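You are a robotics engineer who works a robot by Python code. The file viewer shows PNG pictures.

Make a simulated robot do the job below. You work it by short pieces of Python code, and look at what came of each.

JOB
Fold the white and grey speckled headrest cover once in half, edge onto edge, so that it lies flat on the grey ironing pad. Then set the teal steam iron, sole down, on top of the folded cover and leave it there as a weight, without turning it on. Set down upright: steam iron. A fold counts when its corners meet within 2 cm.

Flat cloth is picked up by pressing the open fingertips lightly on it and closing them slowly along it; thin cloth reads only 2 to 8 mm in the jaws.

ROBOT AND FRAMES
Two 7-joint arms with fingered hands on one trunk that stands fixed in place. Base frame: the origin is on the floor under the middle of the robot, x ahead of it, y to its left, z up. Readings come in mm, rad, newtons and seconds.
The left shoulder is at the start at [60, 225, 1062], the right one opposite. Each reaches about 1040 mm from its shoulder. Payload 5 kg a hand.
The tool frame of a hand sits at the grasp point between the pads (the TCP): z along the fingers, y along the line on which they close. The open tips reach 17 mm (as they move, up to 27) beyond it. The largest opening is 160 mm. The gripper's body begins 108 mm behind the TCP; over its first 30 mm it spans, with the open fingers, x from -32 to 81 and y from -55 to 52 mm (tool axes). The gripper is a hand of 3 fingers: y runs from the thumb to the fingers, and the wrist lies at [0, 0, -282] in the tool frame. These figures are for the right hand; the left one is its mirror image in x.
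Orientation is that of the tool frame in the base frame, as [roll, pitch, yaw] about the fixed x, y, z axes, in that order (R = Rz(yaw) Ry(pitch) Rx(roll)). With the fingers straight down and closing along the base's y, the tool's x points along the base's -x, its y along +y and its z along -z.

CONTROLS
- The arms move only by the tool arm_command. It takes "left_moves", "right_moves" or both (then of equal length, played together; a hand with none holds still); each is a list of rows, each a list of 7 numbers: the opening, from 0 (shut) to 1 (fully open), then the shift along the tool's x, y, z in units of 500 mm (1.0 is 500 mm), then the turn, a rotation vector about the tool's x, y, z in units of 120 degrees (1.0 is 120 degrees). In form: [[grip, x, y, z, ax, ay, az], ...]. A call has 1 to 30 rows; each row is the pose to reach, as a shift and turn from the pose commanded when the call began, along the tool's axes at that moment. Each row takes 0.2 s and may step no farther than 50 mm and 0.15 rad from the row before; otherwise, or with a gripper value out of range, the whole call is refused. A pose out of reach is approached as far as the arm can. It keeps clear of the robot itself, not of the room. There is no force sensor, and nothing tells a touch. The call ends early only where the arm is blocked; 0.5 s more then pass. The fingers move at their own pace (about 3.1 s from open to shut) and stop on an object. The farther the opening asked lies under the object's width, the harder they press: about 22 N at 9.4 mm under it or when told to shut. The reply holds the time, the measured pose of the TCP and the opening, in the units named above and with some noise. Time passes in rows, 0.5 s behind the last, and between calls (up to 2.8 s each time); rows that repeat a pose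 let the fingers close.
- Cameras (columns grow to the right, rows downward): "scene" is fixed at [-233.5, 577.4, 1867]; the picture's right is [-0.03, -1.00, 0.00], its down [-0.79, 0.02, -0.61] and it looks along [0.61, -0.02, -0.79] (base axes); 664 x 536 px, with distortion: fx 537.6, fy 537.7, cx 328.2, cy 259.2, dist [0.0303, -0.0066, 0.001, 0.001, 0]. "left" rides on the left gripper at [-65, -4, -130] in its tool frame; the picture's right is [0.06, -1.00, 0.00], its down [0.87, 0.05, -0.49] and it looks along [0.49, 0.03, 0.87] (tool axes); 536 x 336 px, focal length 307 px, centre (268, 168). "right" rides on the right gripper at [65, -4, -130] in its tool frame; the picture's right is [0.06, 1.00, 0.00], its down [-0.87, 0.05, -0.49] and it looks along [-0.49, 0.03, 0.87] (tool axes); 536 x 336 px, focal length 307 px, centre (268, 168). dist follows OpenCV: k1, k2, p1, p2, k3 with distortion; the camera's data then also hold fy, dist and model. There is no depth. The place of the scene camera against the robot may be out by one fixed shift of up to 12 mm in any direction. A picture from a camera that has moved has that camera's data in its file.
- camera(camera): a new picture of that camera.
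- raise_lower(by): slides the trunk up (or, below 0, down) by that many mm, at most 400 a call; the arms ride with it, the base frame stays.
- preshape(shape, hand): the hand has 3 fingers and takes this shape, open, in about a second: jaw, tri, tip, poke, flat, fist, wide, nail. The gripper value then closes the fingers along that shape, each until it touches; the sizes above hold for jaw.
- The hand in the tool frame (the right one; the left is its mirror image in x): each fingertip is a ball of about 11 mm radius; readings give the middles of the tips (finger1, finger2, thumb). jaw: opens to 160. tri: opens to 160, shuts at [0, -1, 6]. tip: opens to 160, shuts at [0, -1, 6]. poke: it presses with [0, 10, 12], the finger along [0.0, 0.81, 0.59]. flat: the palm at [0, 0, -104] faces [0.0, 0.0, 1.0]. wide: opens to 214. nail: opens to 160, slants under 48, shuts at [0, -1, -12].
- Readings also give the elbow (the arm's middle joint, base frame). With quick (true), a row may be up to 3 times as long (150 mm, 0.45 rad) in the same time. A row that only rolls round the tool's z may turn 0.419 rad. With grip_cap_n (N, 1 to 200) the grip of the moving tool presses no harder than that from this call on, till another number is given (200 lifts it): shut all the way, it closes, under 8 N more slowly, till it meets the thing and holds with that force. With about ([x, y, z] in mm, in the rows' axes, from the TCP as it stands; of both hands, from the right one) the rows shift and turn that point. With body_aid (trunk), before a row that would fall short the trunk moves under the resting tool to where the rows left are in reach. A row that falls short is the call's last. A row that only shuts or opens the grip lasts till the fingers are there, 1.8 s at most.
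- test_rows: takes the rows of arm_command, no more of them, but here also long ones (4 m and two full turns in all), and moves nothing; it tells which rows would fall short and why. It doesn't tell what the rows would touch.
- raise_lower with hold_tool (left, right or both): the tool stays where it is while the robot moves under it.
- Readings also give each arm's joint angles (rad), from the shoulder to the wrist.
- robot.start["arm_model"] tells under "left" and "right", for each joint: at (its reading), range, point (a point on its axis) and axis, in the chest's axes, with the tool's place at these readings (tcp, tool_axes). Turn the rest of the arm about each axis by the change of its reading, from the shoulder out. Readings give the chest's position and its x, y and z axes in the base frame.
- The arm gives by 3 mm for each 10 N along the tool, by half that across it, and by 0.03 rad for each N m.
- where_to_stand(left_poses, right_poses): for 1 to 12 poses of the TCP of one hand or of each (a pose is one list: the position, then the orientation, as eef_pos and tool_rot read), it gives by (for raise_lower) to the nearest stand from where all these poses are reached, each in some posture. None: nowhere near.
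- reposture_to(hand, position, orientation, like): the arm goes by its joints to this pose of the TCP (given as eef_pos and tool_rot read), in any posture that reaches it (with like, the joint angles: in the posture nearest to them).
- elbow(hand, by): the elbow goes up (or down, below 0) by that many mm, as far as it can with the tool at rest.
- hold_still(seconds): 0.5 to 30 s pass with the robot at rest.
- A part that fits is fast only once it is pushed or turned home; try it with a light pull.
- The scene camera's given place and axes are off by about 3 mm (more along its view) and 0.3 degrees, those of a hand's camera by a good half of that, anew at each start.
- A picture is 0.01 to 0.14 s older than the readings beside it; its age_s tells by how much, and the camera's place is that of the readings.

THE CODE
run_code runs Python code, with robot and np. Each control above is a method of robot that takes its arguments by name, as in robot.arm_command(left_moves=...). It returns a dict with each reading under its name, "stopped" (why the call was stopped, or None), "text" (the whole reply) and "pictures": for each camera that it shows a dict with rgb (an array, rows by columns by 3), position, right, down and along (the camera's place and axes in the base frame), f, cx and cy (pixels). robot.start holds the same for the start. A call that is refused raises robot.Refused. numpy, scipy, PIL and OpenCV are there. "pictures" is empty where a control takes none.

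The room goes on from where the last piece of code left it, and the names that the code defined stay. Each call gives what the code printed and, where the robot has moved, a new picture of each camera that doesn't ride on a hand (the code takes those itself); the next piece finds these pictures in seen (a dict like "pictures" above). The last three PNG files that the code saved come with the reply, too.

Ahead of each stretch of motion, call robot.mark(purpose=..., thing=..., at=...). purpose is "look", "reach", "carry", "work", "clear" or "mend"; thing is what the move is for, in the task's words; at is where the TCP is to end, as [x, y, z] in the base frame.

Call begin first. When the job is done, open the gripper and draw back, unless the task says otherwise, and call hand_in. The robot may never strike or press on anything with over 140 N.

Request:
begin()

```text
The code runs in /workdir/runs/start0.
t: 0.0
left_eef_pos: [358.6, 462.3, 1231.4]
left_tool_rot: [3.141, -0.002, -3.14]
left_finger_gap: 160.1
left_shape: jaw
left_fingertips: [[-15.3, 90.8, 5.3], [15.0, 90.7, 5.4], [0.0, -92.3, 5.5]]
left_joint angles: [0.419, -0.18, 0.152, 1.564, -0.991, 2.035, 0.579]
left_elbow: [29.3, 345.7, 1447.1]
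right_eef_pos: [526.5, 74.9, 1233.4]
right_tool_rot: [-3.139, 0.001, 3.141]
right_finger_gap: 159.8
right_shape: jaw
right_fingertips: [[15.0, 90.0, 6.9], [-15.1, 90.4, 6.9], [0.0, -91.7, 5.1]]
right_joint angles: [-0.754, 0.689, -0.002, 0.887, -1.075, 2.262, -1.663]
right_elbow: [266.4, -139.4, 1397.7]
trunk travel left (down, up): [-450.0, 140.0]
chest position: [0.3, 1.1, 1062.6]
chest axes: [[1.0, 0.0, 0.0], [0.0, 1.0, -0.0001], [0.0, 0.0001, 1.0]]
at 0 s; pictures: scene
```

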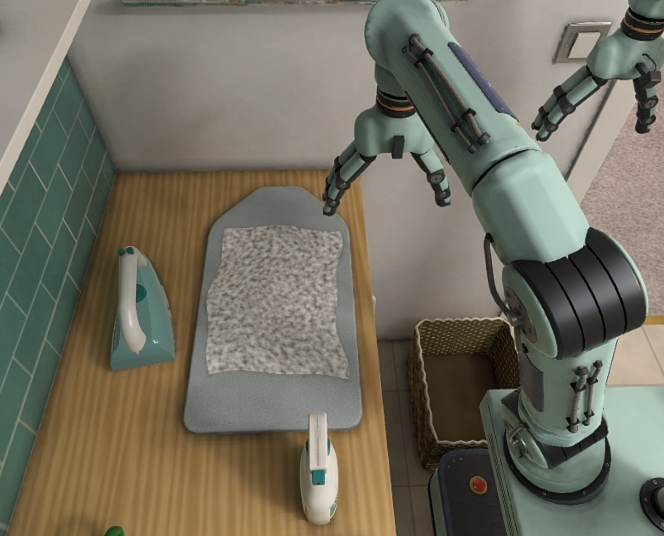

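```python
from PIL import Image
print(robot.start.keys())
for k,v in robot.start.items():
    if k not in('pictures','text'): print(k,v)
sc=robot.start['pictures']['scene']
print({k:v for k,v in sc.items() if k!='rgb'})
Image.fromarray(sc['rgb']).resize((1328,1072),Image.LANCZOS).save('s.png')
L=robot.camera(camera='left')['pictures']['left']
Rr=robot.camera(camera='right')['pictures']['right']
print({k:v for k,v in L.items() if k!='rgb'})
Image.fromarray(L['rgb']).resize((1072,672),Image.LANCZOS).save('l.png')
Image.fromarray(Rr['rgb']).resize((1072,672),Image.LANCZOS).save('r.png')
```

```text
dict_keys(['stopped', 'text', 't', 'left_eef_pos', 'left_tool_rot', 'left_finger_gap', 'left_shape', 'left_fingertips', 'left_joint angles', 'left_elbow', 'right_eef_pos', 'right_tool_rot', 'right_finger_gap', 'right_shape', 'right_fingertips', 'right_joint angles', 'right_elbow', 'trunk travel left (down, up)', 'chest position', 'chest axes', 'pictures', 'arm_model'])
stopped None
t 0.0
left_eef_pos [358.6, 462.3, 1231.4]
left_tool_rot [3.141, -0.002, -3.14]
left_finger_gap 160.1
left_shape jaw
left_fingertips [[-15.3, 90.8, 5.3], [15.0, 90.7, 5.4], [0.0, -92.3, 5.5]]
left_joint angles [0.419, -0.18, 0.152, 1.564, -0.991, 2.035, 0.579]
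left_elbow [29.3, 345.7, 1447.1]
right_eef_pos [526.5, 74.9, 1233.4]
right_tool_rot [-3.139, 0.001, 3.141]
right_finger_gap 159.8
right_shape jaw
right_fingertips [[15.0, 90.0, 6.9], [-15.1, 90.4, 6.9], [0.0, -91.7, 5.1]]
right_joint angles [-0.754, 0.689, -0.002, 0.887, -1.075, 2.262, -1.663]
right_elbow [266.4, -139.4, 1397.7]
trunk travel left (down, up) [-450.0, 140.0]
chest position [0.3, 1.1, 1062.6]
chest axes [[1.0, 0.0, 0.0], [0.0, 1.0, -0.0001], [0.0, 0.0001, 1.0]]
arm_model {'left': {'at': [0.4187, -0.18047, 0.15184, 1.56312, -0.99187, 2.0354, 0.57927], 'range': [[-2.25147, 2.25147], [-1.46608, 2.05949], [-2.56563, 2.56563], [0.03491, 2.56563], [-2.86234, 2.86234], [-2.86234, 2.86234], [-3.00197, 3.00197]], 'point': [[60.0, 166.1, -160.3], [59.9, 224.7, 0.1], [40.2, 257.0, 114.5], [31.0, 344.3, 384.4], [131.6, 389.1, 431.0], [359.5, 462.3, 451.7], [359.5, 462.3, 381.7]], 'axis': [[0.0, 0.3428, 0.9394], [-0.4066, 0.8583, -0.3132], [0.1641, -0.2686, -0.9492], [-0.266, 0.9145, -0.3048], [-0.9486, -0.3046, -0.0858], [-0.7247, 0.474, 0.5002], [0.0, -0.0001, 1.0]], 'slides': [False, False, False, False, False, False, False], 'tcp': [359.5, 462.3, 169.9], 'tool_axes': [[-1.0, 0.0, 0.0], [0.0, 1.0, 0.0001], [0.0, 0.0001, -1.0]]}, 'right': {'at': [-0.75381, 0.68958, -0.00087, 0.88733, -1.07512, 2.26264, -1.66365], 'range': [[-2.25147, 2.25147], [-1.46608, 2.05949], [-2.56563, 2.56563], [0.03491, 2.56563], [-2.86234, 2.86234], [-2.86234, 2.86234], [-3.00197, 3.00197]], 'point': [[60.0, -166.4, -160.4], [59.9, -225.0, 0.1], [115.8, -207.6, 105.4], [268.1, -139.2, 334.9], [350.8, -79.5, 397.5], [526.1, 75.3, 452.5], [526.1, 75.4, 382.5]], 'axis': [[0.0, 0.343, -0.9393], [-0.6845, 0.6848, 0.2501], [0.4638, 0.1443, 0.8741], [-0.6839, 0.6855, 0.2497], [0.7296, 0.6444, 0.229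], [0.0802, 0.8627, -0.4993], [0.0003, 0.001, -1.0]], 'slides': [False, False, False, False, False, False, False], 'tcp': [526.1, 75.6, 170.7], 'tool_axes': [[-1.0, -0.0002, -0.0003], [-0.0002, 1.0, 0.001], [0.0003, 0.001, -1.0]]}}
{'position': array([-233.5,  577.4, 1867. ]), 'right': array([-0.0306, -0.9995,  0.    ]), 'down': array([-0.7936,  0.0243, -0.608 ]), 'along': array([ 0.6077, -0.0186, -0.7939]), 'f': 537.6, 'cx': 328.2, 'cy': 259.2, 'fy': 537.7, 'dist': array([ 0.0303, -0.0066,  0.001 ,  0.001 ,  0.    ]), 'model': 'radial', 'age_s': 0.109}
{'position': array([ 424.7,  458.2, 1362.2]), 'right': array([-0.0616, -0.9981,  0.0022]), 'down': array([-0.8688,  0.0546,  0.4922]), 'along': array([-0.4913,  0.0284, -0.8705]), 'f': 306.6, 'cx': 268.0, 'cy': 168.0, 'age_s': 0.109}
at 0 s; pictures: s.png, l.png, r.png
```

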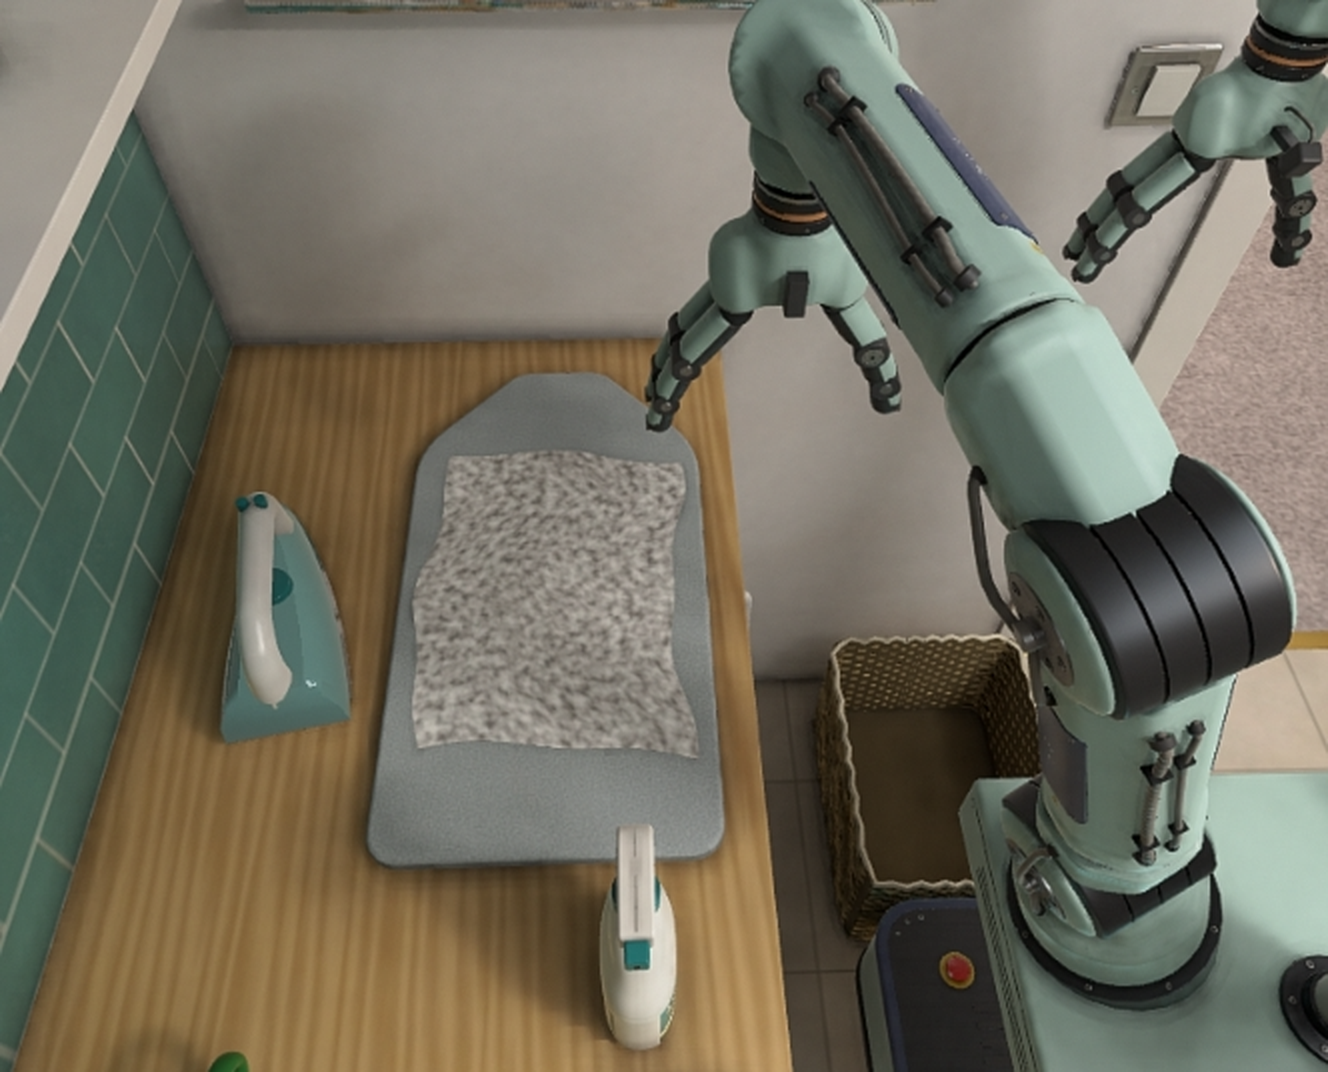

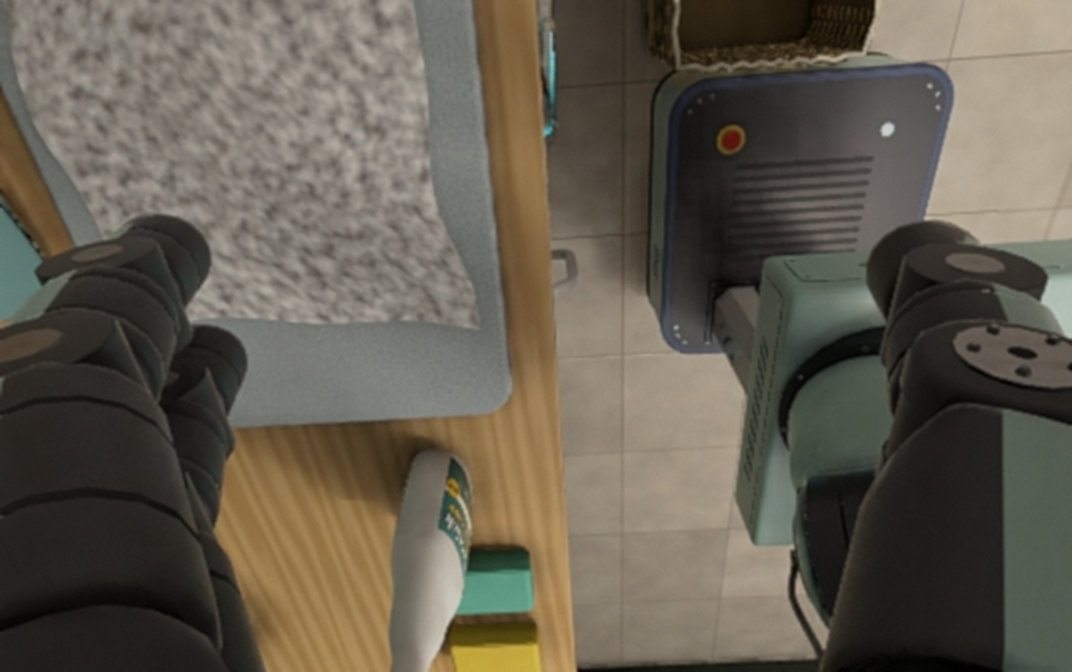

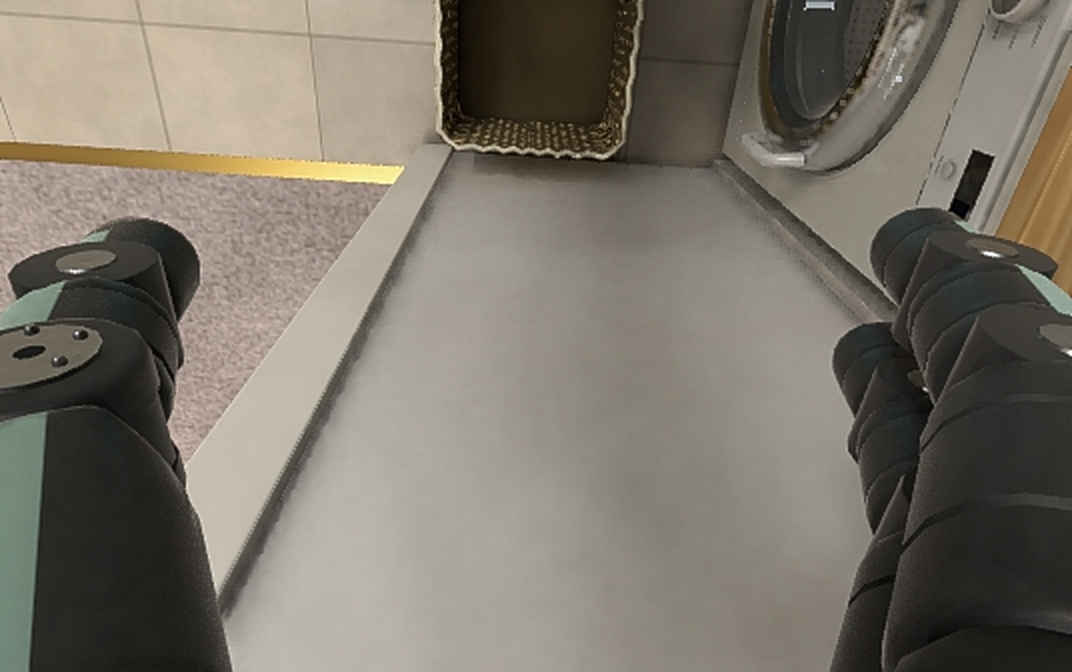

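```python
import cv2
from scipy.spatial.transform import Rotation as Rot
def ray(c,u,v):
    K=np.array([[c['f'],0,c['cx']],[0,c.get('fy',c['f']),c['cy']],[0,0,1.]])
    if 'dist' in c:
        x,y=cv2.undistortPoints(np.array([[[u,v]]],float),K,np.array(c['dist']))[0,0]
    else: x,y=(u-c['cx'])/c['f'],(v-c['cy'])/c['f']
    d=x*np.array(c['right'])+y*np.array(c['down'])+np.array(c['along'])
    return np.array(c['position']),d/np.linalg.norm(d)
def onz(c,u,v,z):
    p,d=ray(c,u,v); return p+d*(z-p[2])/d[2]
def tri(*obs):
    A=np.zeros((3,3));b=np.zeros(3);rs=[]
    for c,u,v in obs:
        p,d=ray(c,u,v);M=np.eye(3)-np.outer(d,d);A+=M;b+=M@p;rs.append((p,M))
    X=np.linalg.solve(A,b)
    return X.round(1),[round(float(np.linalg.norm(M@(X-p))),1) for p,M in rs]
def proj(c,P):
    P=np.atleast_2d(P)-c['position']
    x=P@c['right'];y=P@c['down'];z=P@c['along'];x=x/z;y=y/z
    if 'dist' in c:
        k1,k2,p1,p2,k3=c['dist'];r=x*x+y*y;s=1+k1*r+k2*r*r
        x,y=x*s+2*p1*x*y+p2*(r+2*x*x),y*s+p1*(r+2*y*y)+2*p2*x*y
    return np.stack([c['f']*x+c['cx'],c.get('fy',c['f'])*y+c['cy']],1)
def crop(c,box,s,name):
    im=Image.fromarray(c['rgb']).crop(box); im=im.resize((im.width*s,im.height*s),Image.BICUBIC); im.save(name)
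def ortho(c,x0,x1,y0,y1,z,name=None,s=2,grid=50):
    xs=np.arange(x1,x0,-1/s);ys=np.arange(y1,y0,-1/s)
    X,Y=np.meshgrid(xs,ys,indexing='ij')
    uv=proj(c,np.stack([X.ravel(),Y.ravel(),np.full(X.size,z)],1)).astype(np.float32)
    im=cv2.remap(c['rgb'],uv[:,0].reshape(X.shape),uv[:,1].reshape(X.shape),cv2.INTER_CUBIC)
    im=np.ascontiguousarray(im)
    if grid:
        ov=im.copy()
        for x in range(int(np.ceil(x0/grid)*grid),int(x1),grid):
            r=int((x1-x)*s);cv2.line(ov,(0,r),(im.shape[1],r),(255,0,0),1);cv2.putText(im,str(x),(2,r-2),0,.45,(255,255,0),1);cv2.putText(ov,str(x),(2,r-2),0,.45,(255,255,0),1)
        for y in range(int(np.ceil(y0/grid)*grid),int(y1),grid):
            q=int((y1-y)*s);cv2.line(ov,(q,0),(q,im.shape[0]),(255,0,0),1);cv2.putText(im,str(y),(q+2,12),0,.45,(255,255,0),1);cv2.putText(ov,str(y),(q+2,12),0,.45,(255,255,0),1)
        im=cv2.addWeighted(ov,.35,im,.65,0)
    if name: Image.fromarray(im).save(name)
    return im
print(tri((sc,698/2-.25,757/2-.25),(L,478/2-.25,328/2-.25)))
print(tri((sc,718/2-.25,853/2-.25),(L,505/2-.25,405/2-.25)))
crop(sc,(90,170,390,450),4,'s.png')
crop(L,(0,0,300,336),4,'l.png')
```

```text
(array([196.9, 521.8, 938.6]), [4.4, 4.4])
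(array([111.6, 508.4, 924.8]), [4.2, 4.2])
at 0 s; pictures: s.png, l.png
```

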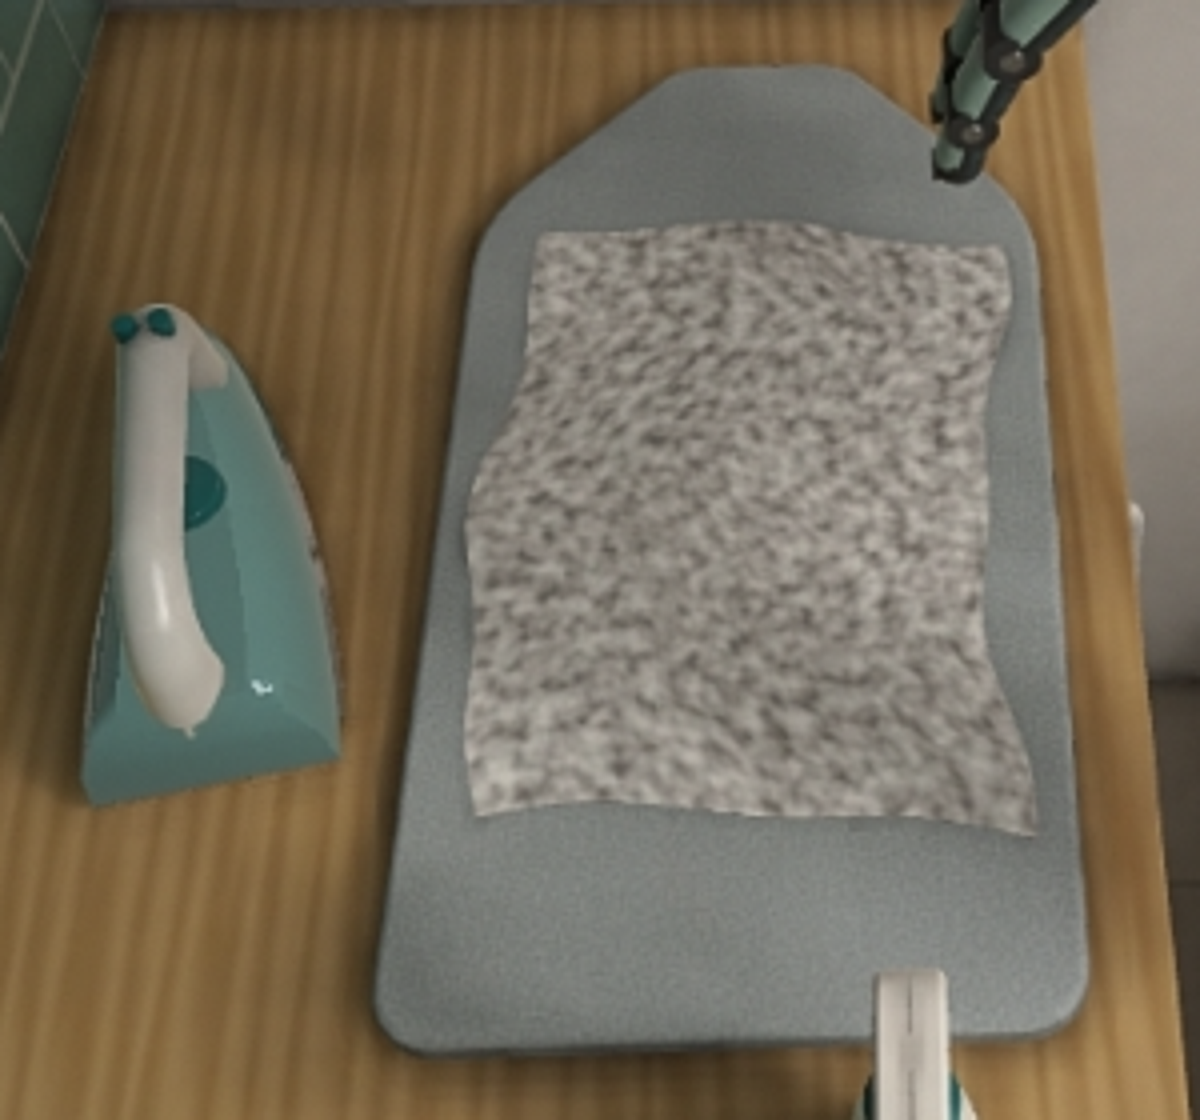

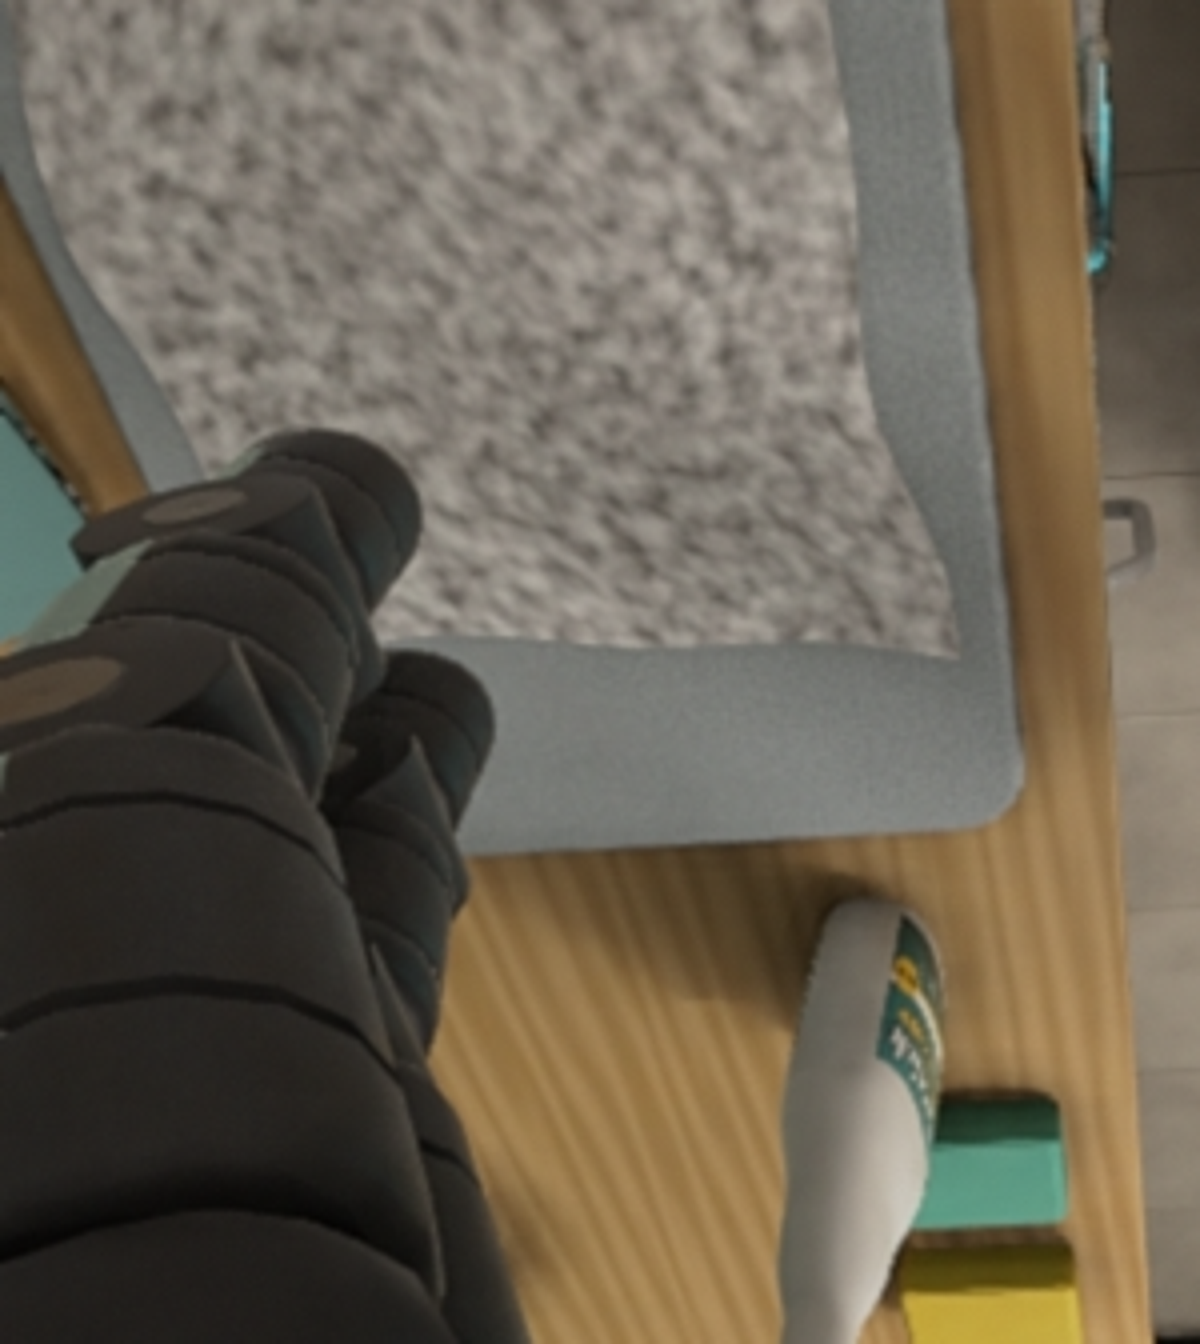

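```python
ortho(sc,-50,750,430,1050,936,'s.png',s=1.5)
ortho(L,-50,750,430,1050,936,'l.png',s=1.5)
def cp(u,v,box=(90,170),s=4): return (u+.5)/s-.5+box[0],(v+.5)/s-.5+box[1]
for n,(u,v) in dict(FL=(538,233),FR=(1003,246),NR=(1035,836),NL=(476,816)).items():
    print(n,onz(sc,*cp(u,v),936).round(1))
print(tri((sc,*cp(1035,836)),(L,*cp(960,659,(0,0)))))
```

```text
FL [576.4 790.2 936. ]
FR [558.6 525.5 936. ]
NR [198.3 526.7 936. ]
NL [216.6 787.6 936. ]
(array([195.9, 521.5, 938.7]), [5.4, 5.4])
at 0 s; pictures: s.png, l.png
```

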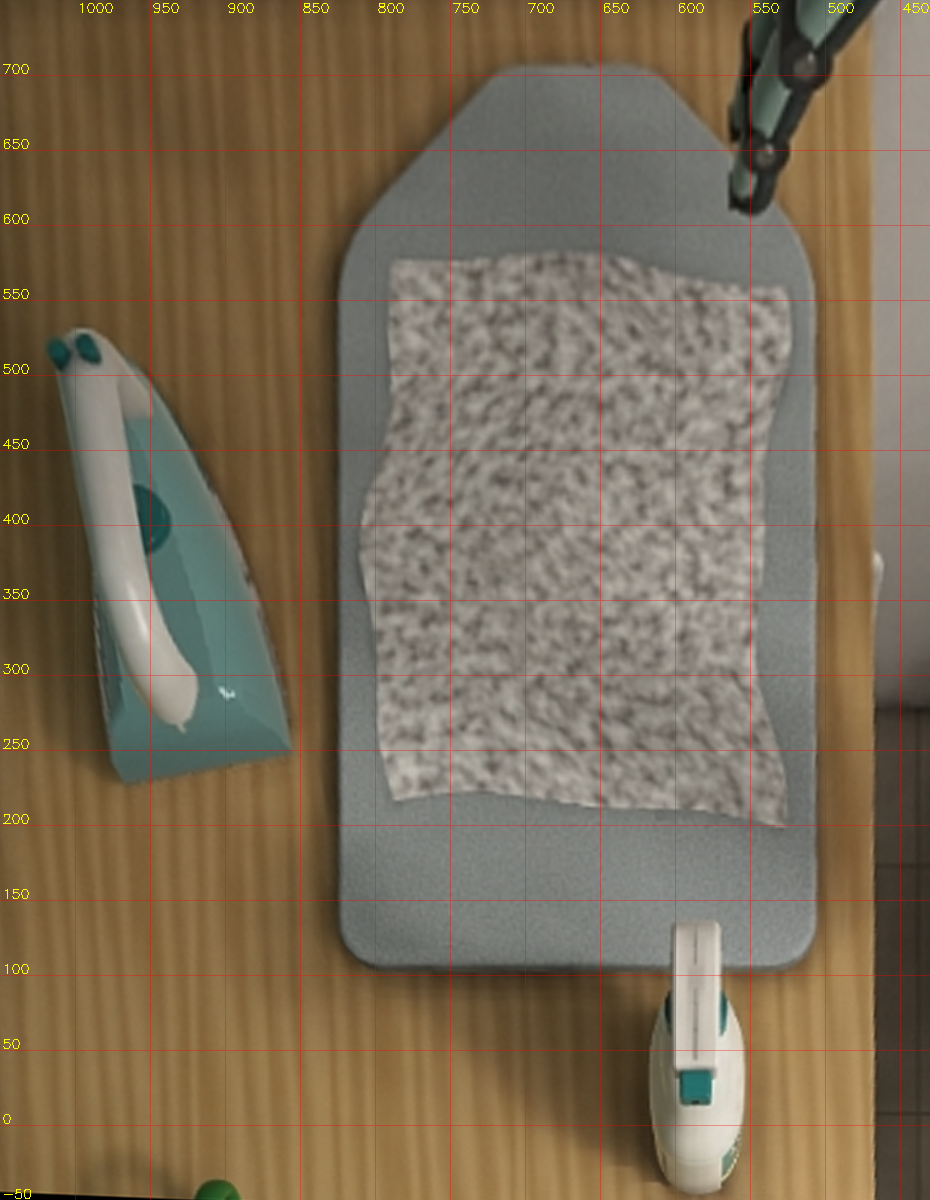

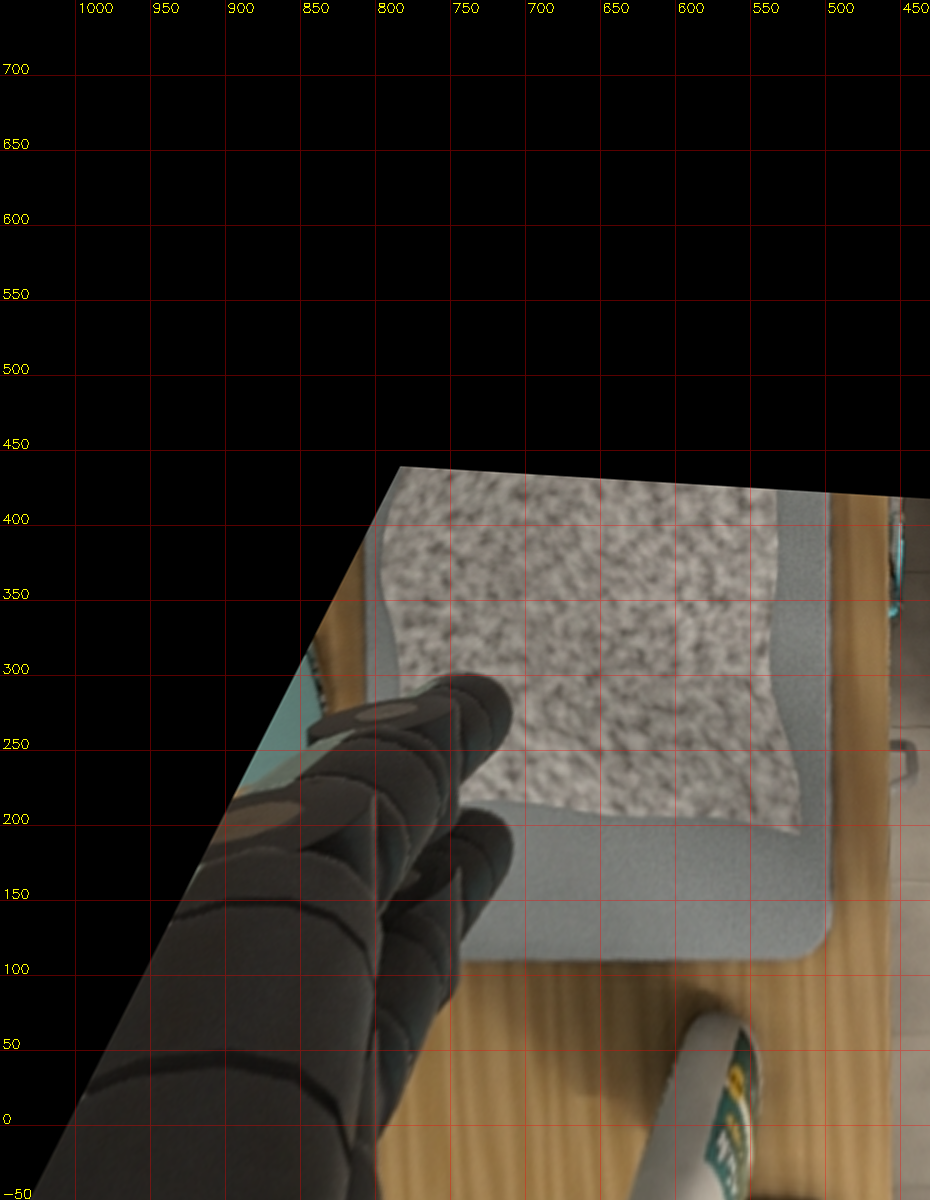

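```python
def Rm(rpy): return Rot.from_euler('xyz',rpy).as_matrix()
def tips(r,h):
    return np.array(r[h+'_eef_pos'])+np.array(r[h+'_fingertips'])@Rm(r[h+'_tool_rot']).T
def cropmark(c,box,s,pts,name,rad=None):
    im=np.array(Image.fromarray(c['rgb']).crop(box).resize(((box[2]-box[0])*s,(box[3]-box[1])*s),Image.BICUBIC))
    for P in pts:
        u,v=proj(c,P)[0]; z=(np.array(P)-c['position'])@c['along']
        q=(int((u-box[0]+.5)*s),int((v-box[1]+.5)*s))
        cv2.circle(im,q,2,(255,0,0),-1)
        if rad: cv2.circle(im,q,int(rad*c['f']/z*s),(255,255,0),1)
    Image.fromarray(im).save(name)
s0=robot.start
cropmark(sc,(310,150,470,230),8,tips(s0,'left'),'a.png',11)
cropmark(sc,(515,80,664,160),8,tips(s0,'right'),'b.png',11)
# texture match
A=cv2.cvtColor(ortho(sc,190,440,500,820,930,grid=0,s=1),cv2.COLOR_RGB2GRAY).astype(np.float32)
B=cv2.cvtColor(ortho(L,190,440,500,820,930,grid=0,s=1),cv2.COLOR_RGB2GRAY).astype(np.float32)
B=cv2.GaussianBlur(B,(0,0),1.0)
M=[]
for r in range(45,200,30):
    for q in range(60,270,30):
        t=B[r-18:r+18,q-18:q+18]
        res=cv2.matchTemplate(A[max(r-45,0):r+45,q-45:q+45],t,cv2.TM_CCOEFF_NORMED)
        _,m,_,loc=cv2.minMaxLoc(res)
        if m>.6: 
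            M.append((440-r,820-q,-(loc[1]-27),-(loc[0]-27),round(m,2)))
for m in M: print(m)
```

```text
(395, 760, 14, 11, 0.98)
(395, 730, 14, 11, 0.99)
(395, 700, 14, 10, 0.98)
(395, 670, 14, 10, 0.99)
(395, 640, 14, 9, 0.97)
(395, 610, 14, 9, 0.98)
(395, 580, 13, 8, 0.98)
(365, 760, 14, 11, 0.98)
(365, 730, 14, 11, 0.98)
(365, 700, 13, 10, 0.97)
(365, 670, 13, 10, 0.98)
(365, 640, 13, 9, 0.98)
(365, 610, 13, 9, 0.96)
(365, 580, 13, 8, 0.98)
(335, 760, 14, 11, 0.98)
(335, 730, 13, 11, 0.99)
(335, 700, 13, 10, 0.98)
(335, 670, 13, 10, 0.98)
(335, 640, 12, 9, 0.97)
(335, 610, 13, 9, 0.98)
(335, 580, 12, 9, 0.97)
(305, 700, 13, 10, 0.94)
(305, 670, 12, 10, 0.98)
(305, 640, 12, 10, 0.98)
(305, 610, 12, 9, 0.99)
(305, 580, 12, 9, 0.98)
(275, 670, 12, 10, 0.97)
(275, 640, 12, 10, 0.97)
(275, 610, 11, 9, 0.98)
(275, 580, 11, 9, 0.97)
(245, 700, 12, 11, 0.86)
(245, 670, 11, 10, 0.98)
(245, 640, 11, 10, 0.99)
(245, 610, 11, 9, 0.98)
(245, 580, 11, 9, 0.98)
at 0 s; pictures: a.png, b.png
```

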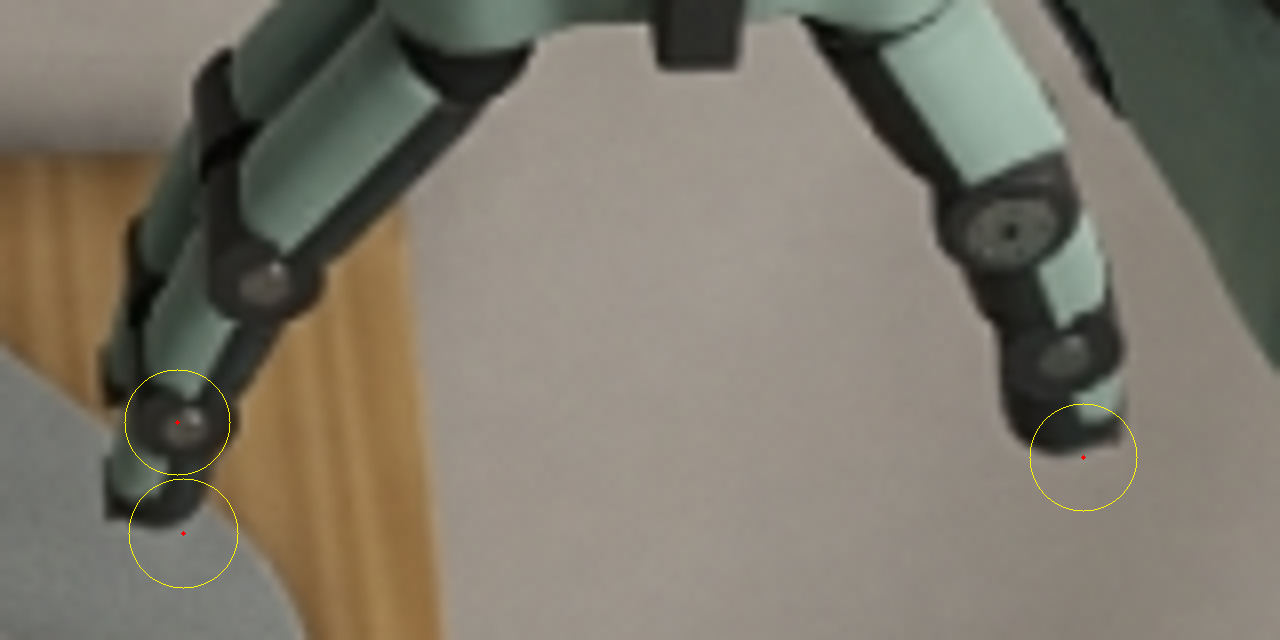

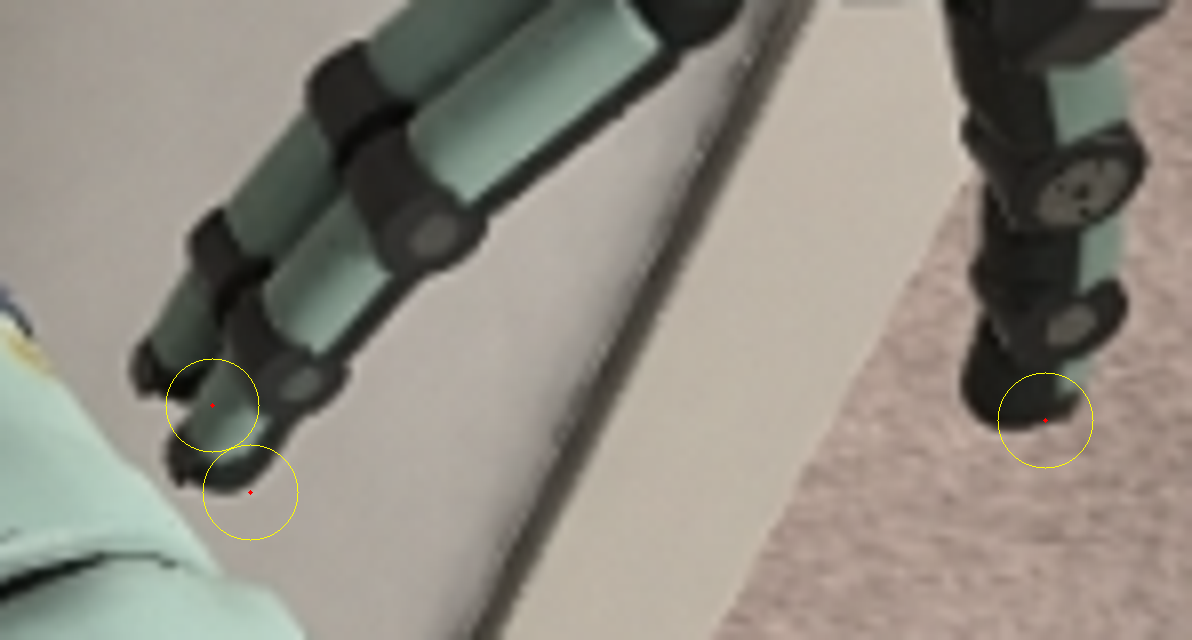

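```python
from scipy.optimize import least_squares
def adj(c,p):
    c=dict(c);Rr_=Rot.from_rotvec(np.array(p[3:6])/1000).as_matrix()
    c['position']=np.array(c['position'])+p[:3]
    for k in('right','down','along'): c[k]=Rr_@np.array(c[k])
    return c
def match(c1,c2,z,x0,x1,y0,y1,step=25,th=.9,w=16,sr=25,blur=1.0):
    A=cv2.cvtColor(ortho(c1,x0,x1,y0,y1,z,grid=0,s=1),cv2.COLOR_RGB2GRAY).astype(np.float32)
    B=cv2.cvtColor(ortho(c2,x0,x1,y0,y1,z,grid=0,s=1),cv2.COLOR_RGB2GRAY).astype(np.float32)
    if blur: B=cv2.GaussianBlur(B,(0,0),blur)
    out=[]
    for r in range(w+sr,A.shape[0]-w-sr,step):
        for q in range(w+sr,A.shape[1]-w-sr,step):
            t=B[r-w:r+w+1,q-w:q+w+1]
            if t.std()<5 or t.min()<45: continue
            res=cv2.matchTemplate(A[r-w-sr:r+w+sr+1,q-w-sr:q+w+sr+1],t,cv2.TM_CCOEFF_NORMED)
            _,m,_,(j,i)=cv2.minMaxLoc(res)
            if m>th and 0<i<2*sr and 0<j<2*sr:
                f=lambda a,b,c:(a-c)/(2*(a-2*b+c))
                di=i-sr+f(*res[i-1:i+2,j]);dj=j-sr+f(*res[i,j-1:j+2])
                out.append((proj(c1,[x1-r-di,y1-q-dj,z])[0],proj(c2,[x1-r,y1-q,z])[0]))
    return out
MM=match(sc,L,930,185,450,510,810,th=.95);print(len(MM))
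tl=tips(s0,'left');tr=tips(s0,'right')
tipobs=[(tl[1],cp(157,474,(310,150),8)),(tl[2],cp(1057,402,(310,150),8)),(tr[0],cp(218,446,(515,80),8)),(tr[2],cp(1012,381,(515,80),8))]
def resid(p):
    a=adj(sc,p[:6]);b=adj(L,p[6:12]);z=p[12];r=[]
    for u1,u2 in MM: r+=list((onz(a,*u1,z)-onz(b,*u2,z))[:2]/1.0)
    for P,u in tipobs: r+=list((proj(a,P)[0]-u)/.8)
    r+=list(p[:3]/7)+list(p[3:6]/4)+list(p[6:9]/1.5)+list(p[9:12]/2.5)
    return np.array(r)
f=least_squares(resid,np.r_[np.zeros(12),930.]);print(f.x.round(1),np.sqrt(np.diag(np.linalg.inv(f.jac.T@f.jac))).round(1)); print(f.fun[-20:].round(1), f.fun[:-20].std())
PS=f.x[:6];ZC=f.x[12];scc=adj(sc,PS)
C0={}
for n,(u,v) in dict(FL=(538,233),FR=(1003,246),NR=(1035,836),NL=(476,816)).items():
    C0[n]=onz(scc,*cp(u,v),ZC);print(n,C0[n].round(1))
print('wall',onz(scc,117,172,ZC-12),onz(scc,8,530,ZC-12),onz(scc,360,170,ZC-12))
for z in(1400,1500,1600):print('shelf',onz(scc,0,190,z).round(),onz(scc,90,0,z).round(),onz(scc,0,165,z+20).round())
```

```text
60
[-9.20e+00 -3.00e+00 -3.40e+00 -4.50e+00  3.40e+00  1.40e+00  6.00e-01
  2.00e-01  8.00e-01  7.00e-01 -4.00e-01 -1.20e+00  9.25e+02] [2.7 2.5 3.2 2.3 2.7 2.1 1.4 1.  1.2 2.  2.3 2.  2.8]
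[-0.1 -0.  -0.5 -0.   0.5  0.1  0.1 -0.4 -1.3 -0.4 -0.5 -1.1  0.8  0.4
  0.4  0.1  0.5  0.3 -0.2 -0.5] 0.20595236046765117
FL [567.2 785.1 925. ]
FR [550.7 519.1 925. ]
NR [189.  519.8 925. ]
NL [206.4 782.2 925. ]
wall [ 769.48458806 1072.4530771   913.04265979] [ -45.38668405 1072.6039328   913.04265979] [762.61766681 459.92075819 913.04265979]
shelf [ 223.  948. 1400.] [ 667.  946. 1400.] [ 244.  946. 1420.]
shelf [ 123.  867. 1500.] [ 471.  866. 1500.] [ 134.  862. 1520.]
shelf [  22.  787. 1600.] [ 275.  786. 1600.] [  25.  778. 1620.]
at 0 s; pictures: none, as the robot has not moved
```

```python
AM=s0['arm_model']
def fk(h,q,chest=(0.3,1.1,1062.6)):
    m=AM[h];Rt=np.eye(3);t=np.zeros(3);pts=[]
    for i in range(7):
        p=np.array(m['point'][i]);a=np.array(m['axis'][i]);a=a/np.linalg.norm(a)
        pts.append(Rt@p+t)
        Ri=Rot.from_rotvec(a*(q[i]-m['at'][i])).as_matrix()
        t=Rt@(p-Ri@p)+t;Rt=Rt@Ri
    return Rt@np.array(m['tcp'])+t+chest,Rt@np.array(m['tool_axes']).T,np.array(pts)+chest
def ik(h,P,R,q0,chest=(0.3,1.1,1062.6),w=.5):
    rg=np.array(AM[h]['range'])
    def r(q):
        p,Rq,_=fk(h,q,chest)
        return np.r_[p-P,300*Rot.from_matrix(Rq@R.T).as_rotvec(),w*(q-q0)]
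    s=least_squares(r,np.clip(q0,rg[:,0]+.031,rg[:,1]-.031),bounds=(rg[:,0]+.03,rg[:,1]-.03))
    return s.x,np.linalg.norm(s.fun[:6])
def ori(yaw,lean_my=0,lean_mx=0):
    # fingers down, turned by yaw from the start pose; wrist leaned toward -y / -x (degrees)
    R=Rot.from_euler('z',yaw,degrees=True).as_matrix()@np.diag([-1.,1,-1])
    return Rot.from_euler('y',-lean_mx,degrees=True).as_matrix()@Rot.from_euler('x',lean_my,degrees=True).as_matrix()@R
def rpy(R): return list(Rot.from_matrix(R).as_euler('xyz'))
CMD={h:[np.array(s0[h+'_eef_pos']),ori(0),1.0] for h in('left','right')}
def torows(h,poses):
    P0,R0,_=CMD[h]
    return [[float(g)]+list(map(float,R0.T@(np.array(P)-P0)/500))+list(map(float,Rot.from_matrix(R0.T@R).as_rotvec()/np.radians(120))) for P,R,g in poses]
print(ori(-90,30).round(2))
for P,th,tx in[((215,555,935),20,0),((215,555,935),30,0),((215,555,935),40,0),((530,555,935),45,0),((530,555,935),50,0),((530,555,935),35,20),((530,555,935),40,20)]:
    R=ori(-90,th,tx)
    q,e=ik('right',np.array(P),R,np.array(AM['right']['at']))
    print(P,th,tx,q.round(2),round(e,1),fk('right',q)[2][[3,5]].round())
    print('  ',robot.test_rows(right_moves=torows('right',[(P,R,1)]))['text'])
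    print('  ',robot.where_to_stand(right_poses=[list(map(float,list(P)+rpy(R)))])['text'])
```

```text
[[-0.    1.    0.  ]
 [ 0.87  0.    0.5 ]
 [ 0.5   0.   -0.87]]
(215, 555, 935) 20 0 [-1.43  1.3  -0.19  0.91 -0.07  1.11  0.94] 0.0 [[ 124.  121. 1263.]
 [ 215.  459. 1200.]]
   right hand would fall short: row 1 (row 1: the arm would meet the other arm; short by 231.0 mm and 0.576 rad; another posture of the arm reaches the last pose; with body_aid the robot looks for a place from which the rows are in reach)
right fingertips at the last pose, as now bent (base frame): [[305.0, 573.0, 933.0], [305.0, 544.0, 923.0], [123.0, 558.0, 930.0]]
   by: 100.0
(215, 555, 935) 30 0 [-1.52  1.2  -0.35  1.21  0.4   0.77  0.76] 0.0 [[  93.  102. 1298.]
 [ 215.  414. 1179.]]
   every row is in reach
right fingertips at the last pose, as now bent (base frame): [[305.0, 573.0, 936.0], [305.0, 547.0, 921.0], [123.0, 559.0, 930.0]]
   by: 100.0
(215, 555, 935) 40 0 [-1.5   1.13 -0.29  1.42  0.82  0.46  0.46] 0.0 [[ 100.   84. 1321.]
 [ 215.  374. 1151.]]
   every row is in reach
right fingertips at the last pose, as now bent (base frame): [[305.0, 572.0, 939.0], [305.0, 549.0, 920.0], [123.0, 559.0, 931.0]]
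   by: 0.0
(530, 555, 935) 45 0 [-0.83  1.51  0.22  0.52 -0.14  0.93  0.5 ] 0.0 [[ 327.   64. 1154.]
 [ 530.  356. 1134.]]
   every row is in reach
right fingertips at the last pose, as now bent (base frame): [[620.0, 572.0, 940.0], [620.0, 550.0, 919.0], [438.0, 560.0, 931.0]]
   by: None
(530, 555, 935) 50 0 [-0.81  1.44  0.16  0.71  0.15  0.74  0.37] 0.0 [[ 334.   49. 1178.]
 [ 530.  339. 1116.]]
   every row is in reach
right fingertips at the last pose, as now bent (base frame): [[620.0, 571.0, 942.0], [620.0, 552.0, 919.0], [438.0, 560.0, 931.0]]
   by: None
(530, 555, 935) 35 20 [-1.03  1.42 -0.09  0.7  -0.21  0.73  0.69] 0.0 [[ 270.   91. 1202.]
 [ 451.  393. 1152.]]
   every row is in reach
right fingertips at the last pose, as now bent (base frame): [[613.0, 572.0, 968.0], [619.0, 548.0, 952.0], [445.0, 559.0, 899.0]]
   by: None
(530, 555, 935) 40 20 [-1.04  1.37 -0.16  0.84  0.1   0.56  0.54] 0.0 [[ 269.   83. 1221.]
 [ 456.  374. 1138.]]
   every row is in reach
right fingertips at the last pose, as now bent (base frame): [[613.0, 572.0, 969.0], [619.0, 549.0, 951.0], [445.0, 559.0, 900.0]]
   by: 100.0
at 0 s; pictures: scene
```

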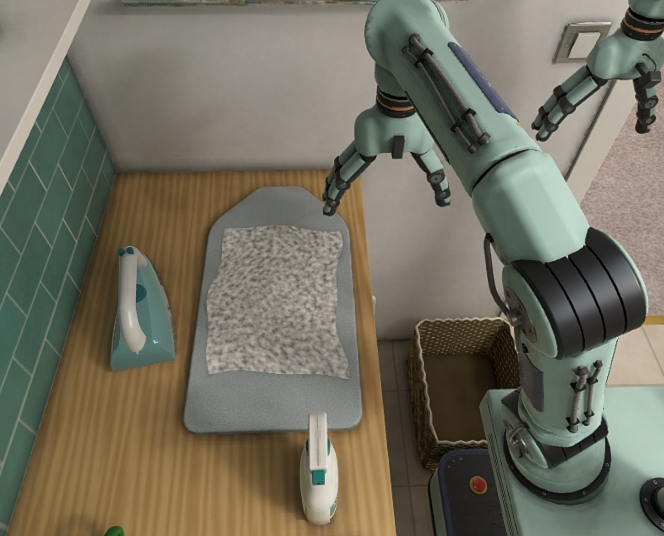

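```python
def T(lp,rp):
    print(robot.test_rows(left_moves=torows('left',lp),right_moves=torows('right',rp))['text'],'\n')
for yl in(-90,90):
  for th,th2,tx2 in((25,42,8),(30,45,0),(33,40,10)):
    print('=====',yl,th,th2,tx2)
    lp=[((245,750,1020),ori(yl),.3),((245,750,942),ori(yl),.3),((260,750,942),ori(yl),0),((300,750,1040),ori(yl),0),((400,750,1070),ori(yl),0),((530,750,955),ori(yl),0),((560,750,1000),ori(yl),0)]
    rp=[((228,530,1020),ori(-78,th),.3),((228,552,942),ori(-78,th),.3),((243,552,942),ori(-60,th),0),((283,552,1040),ori(-60,th),0),((383,552,1070),ori(-60,(th+th2)/2,tx2/2),0),((513,552,955),ori(-60,th2,tx2),0),((543,520,1000),ori(-60,th2,tx2),0)]
    T(lp,rp)
```

```text
===== -90 25 42 8
every row is in reach
left fingertips at the last pose, as now bent (base frame): [[652.0, 735.0, 994.0], [652.0, 765.0, 994.0], [469.0, 750.0, 995.0]]
right fingertips at the last pose, as now bent (base frame): [[608.0, 569.0, 1043.0], [625.0, 550.0, 1028.0], [469.0, 490.0, 954.0]] 

===== -90 30 45 0
every row is in reach
left fingertips at the last pose, as now bent (base frame): [[652.0, 735.0, 994.0], [652.0, 765.0, 994.0], [469.0, 750.0, 995.0]]
right fingertips at the last pose, as now bent (base frame): [[613.0, 567.0, 1036.0], [628.0, 549.0, 1017.0], [463.0, 492.0, 964.0]] 

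===== -90 33 40 10
every row is in reach
left fingertips at the last pose, as now bent (base frame): [[652.0, 735.0, 994.0], [652.0, 765.0, 994.0], [469.0, 750.0, 995.0]]
right fingertips at the last pose, as now bent (base frame): [[607.0, 570.0, 1043.0], [624.0, 550.0, 1029.0], [470.0, 489.0, 953.0]] 

===== 90 25 42 8
every row is in reach
left fingertips at the last pose, as now bent (base frame): [[470.0, 765.0, 994.0], [470.0, 735.0, 994.0], [653.0, 750.0, 995.0]]
right fingertips at the last pose, as now bent (base frame): [[608.0, 569.0, 1043.0], [625.0, 550.0, 1028.0], [469.0, 490.0, 954.0]] 

===== 90 30 45 0
every row is in reach
left fingertips at the last pose, as now bent (base frame): [[470.0, 765.0, 994.0], [470.0, 735.0, 994.0], [653.0, 750.0, 995.0]]
right fingertips at the last pose, as now bent (base frame): [[613.0, 567.0, 1036.0], [628.0, 549.0, 1017.0], [463.0, 492.0, 964.0]] 

===== 90 33 40 10
every row is in reach
left fingertips at the last pose, as now bent (base frame): [[470.0, 765.0, 994.0], [470.0, 735.0, 994.0], [653.0, 750.0, 995.0]]
right fingertips at the last pose, as now bent (base frame): [[607.0, 570.0, 1043.0], [624.0, 550.0, 1029.0], [470.0, 489.0, 953.0]]
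at 0 s; pictures: scene
```

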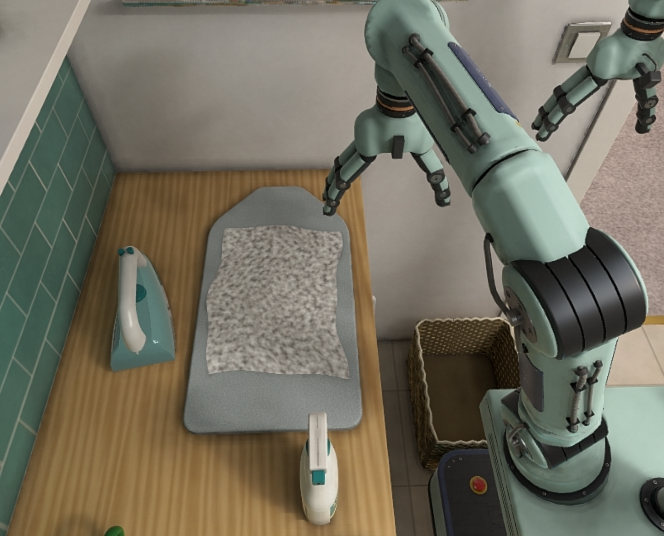

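```python
for th in(15,20,23):
    lp=[((245,750,1020),ori(-90),.3),((245,750,942),ori(-90),.3),((260,750,942),ori(-90),0),((300,750,1040),ori(-90),0),((400,750,1070),ori(-90),0),((530,750,955),ori(-90),0)]
    rp=[((228,530,1020),ori(-78,th),.3),((222,552,942),ori(-78,th),.3),((243,552,942),ori(-60,th),0),((283,552,1040),ori(-60,th+5),0),((383,552,1070),ori(-60,32,4),0),((513,552,955),ori(-60,40,10),0)]
    print(th);T(lp,rp)
from scipy.interpolate import PchipInterpolator
from scipy.spatial.transform import Slerp
def path(h,wps,n,ease=True,ts=None):
    pts=[tuple(CMD[h])]+list(wps)
    Ps=np.array([p[0] for p in pts],float);Rs=Rot.from_matrix(np.array([p[1] for p in pts]));gs=[p[2] for p in pts]
    if ts is None:
        d=[max(np.linalg.norm(Ps[i+1]-Ps[i])/50,(Rs[i+1]*Rs[i].inv()).magnitude()/.15,1e-3) for i in range(len(pts)-1)]
        ts=np.r_[0,np.cumsum(d)]/sum(d)
    else: ts=np.r_[0,ts]
    s=np.arange(1,n+1)/n
    if ease: s=.6*s+.4*(1-np.cos(np.pi*s))/2
    s=np.clip(s,0,1);ts[-1]=1
    P=PchipInterpolator(ts,Ps)(s);R=Slerp(ts,Rs)(s).as_matrix();g=np.interp(s,ts,gs)
    return [(P[i],R[i],float(np.clip(g[i],0,1))) for i in range(n)]
def maxstep(h,ps):
    a=[tuple(CMD[h])]+ps
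    return max(np.linalg.norm(a[i+1][0]-a[i][0]) for i in range(len(ps))),max(Rot.from_matrix(a[i+1][1]@a[i][1].T).magnitude() for i in range(len(ps)))
LAST={}
def show(r,hs=('left','right')):
    print('t',r['t'],'stopped',r['stopped'],'chest',r.get('chest position'))
    for h in hs:
        e=Rot.from_matrix(Rm(r[h+'_tool_rot'])@CMD[h][1].T).as_rotvec()
        print(h,r[h+'_eef_pos'],'err',(np.array(r[h+'_eef_pos'])-CMD[h][0]).round(1),e.round(3),'gap',r[h+'_finger_gap'],'elbow',r[h+'_elbow'],'q',r[h+'_joint angles'])
        print('   tips',r[h+'_fingertips'],tips(r,h).round(1).tolist())
def go(left=None,right=None,test=False,**kw):
    a={}
    if left: a['left_moves']=torows('left',left)
    if right: a['right_moves']=torows('right',right)
    if test:
        for h,p in(('left',left),('right',right)):
            if p: print(h,np.round(maxstep(h,p),3))
        print(robot.test_rows(**a)['text']);return
    r=robot.arm_command(**a,**kw)
    for h,p in(('left',left),('right',right)):
        if p: CMD[h]=[np.array(p[-1][0],float),p[-1][1],p[-1][2]]
    LAST['r']=r
    show(r,[h for h,p in(('left',left),('right',right)) if p])
    if r['stopped'] or 'short' in r['text']: print(r['text'])
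    return r
def cam(n): return robot.camera(camera=n)['pictures'][n]
def save(c,name,s=2): Image.fromarray(c['rgb']).resize((c['rgb'].shape[1]*s,c['rgb'].shape[0]*s),Image.LANCZOS).save(name)
```

```text
15
every row is in reach
left fingertips at the last pose, as now bent (base frame): [[622.0, 735.0, 949.0], [622.0, 765.0, 949.0], [439.0, 750.0, 950.0]]
right fingertips at the last pose, as now bent (base frame): [[577.0, 602.0, 998.0], [594.0, 582.0, 985.0], [440.0, 521.0, 908.0]] 

20
every row is in reach
left fingertips at the last pose, as now bent (base frame): [[622.0, 735.0, 949.0], [622.0, 765.0, 949.0], [439.0, 750.0, 950.0]]
right fingertips at the last pose, as now bent (base frame): [[577.0, 602.0, 998.0], [594.0, 582.0, 985.0], [440.0, 521.0, 908.0]] 

23
every row is in reach
left fingertips at the last pose, as now bent (base frame): [[622.0, 735.0, 949.0], [622.0, 765.0, 949.0], [439.0, 750.0, 950.0]]
right fingertips at the last pose, as now bent (base frame): [[577.0, 602.0, 998.0], [594.0, 582.0, 985.0], [440.0, 521.0, 908.0]]
at 0 s; pictures: scene
```

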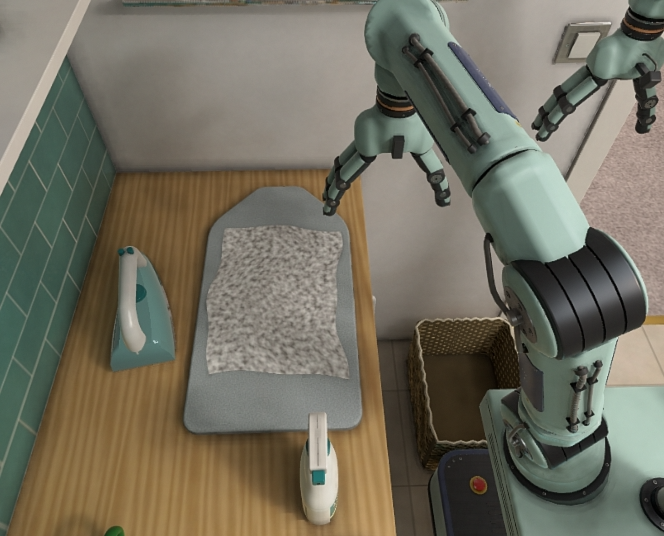

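```python
lp=path('left',[((250,748,1060),ori(-90),.40)],16)
rp=path('right',[((370,370,1160),ori(-48,14),.65),((238,535,1050),ori(-78,20),.36)],16)
go(lp,rp,test=True)
```

```text
left [26.814  0.12 ]
right [43.63   0.113]
every row is in reach
left fingertips at the last pose, as now bent (base frame): [[342.0, 733.0, 1054.0], [342.0, 763.0, 1054.0], [159.0, 748.0, 1055.0]]
right fingertips at the last pose, as now bent (base frame): [[323.0, 570.0, 1054.0], [329.0, 542.0, 1044.0], [148.0, 520.0, 1038.0]]
at 0 s; pictures: scene
```

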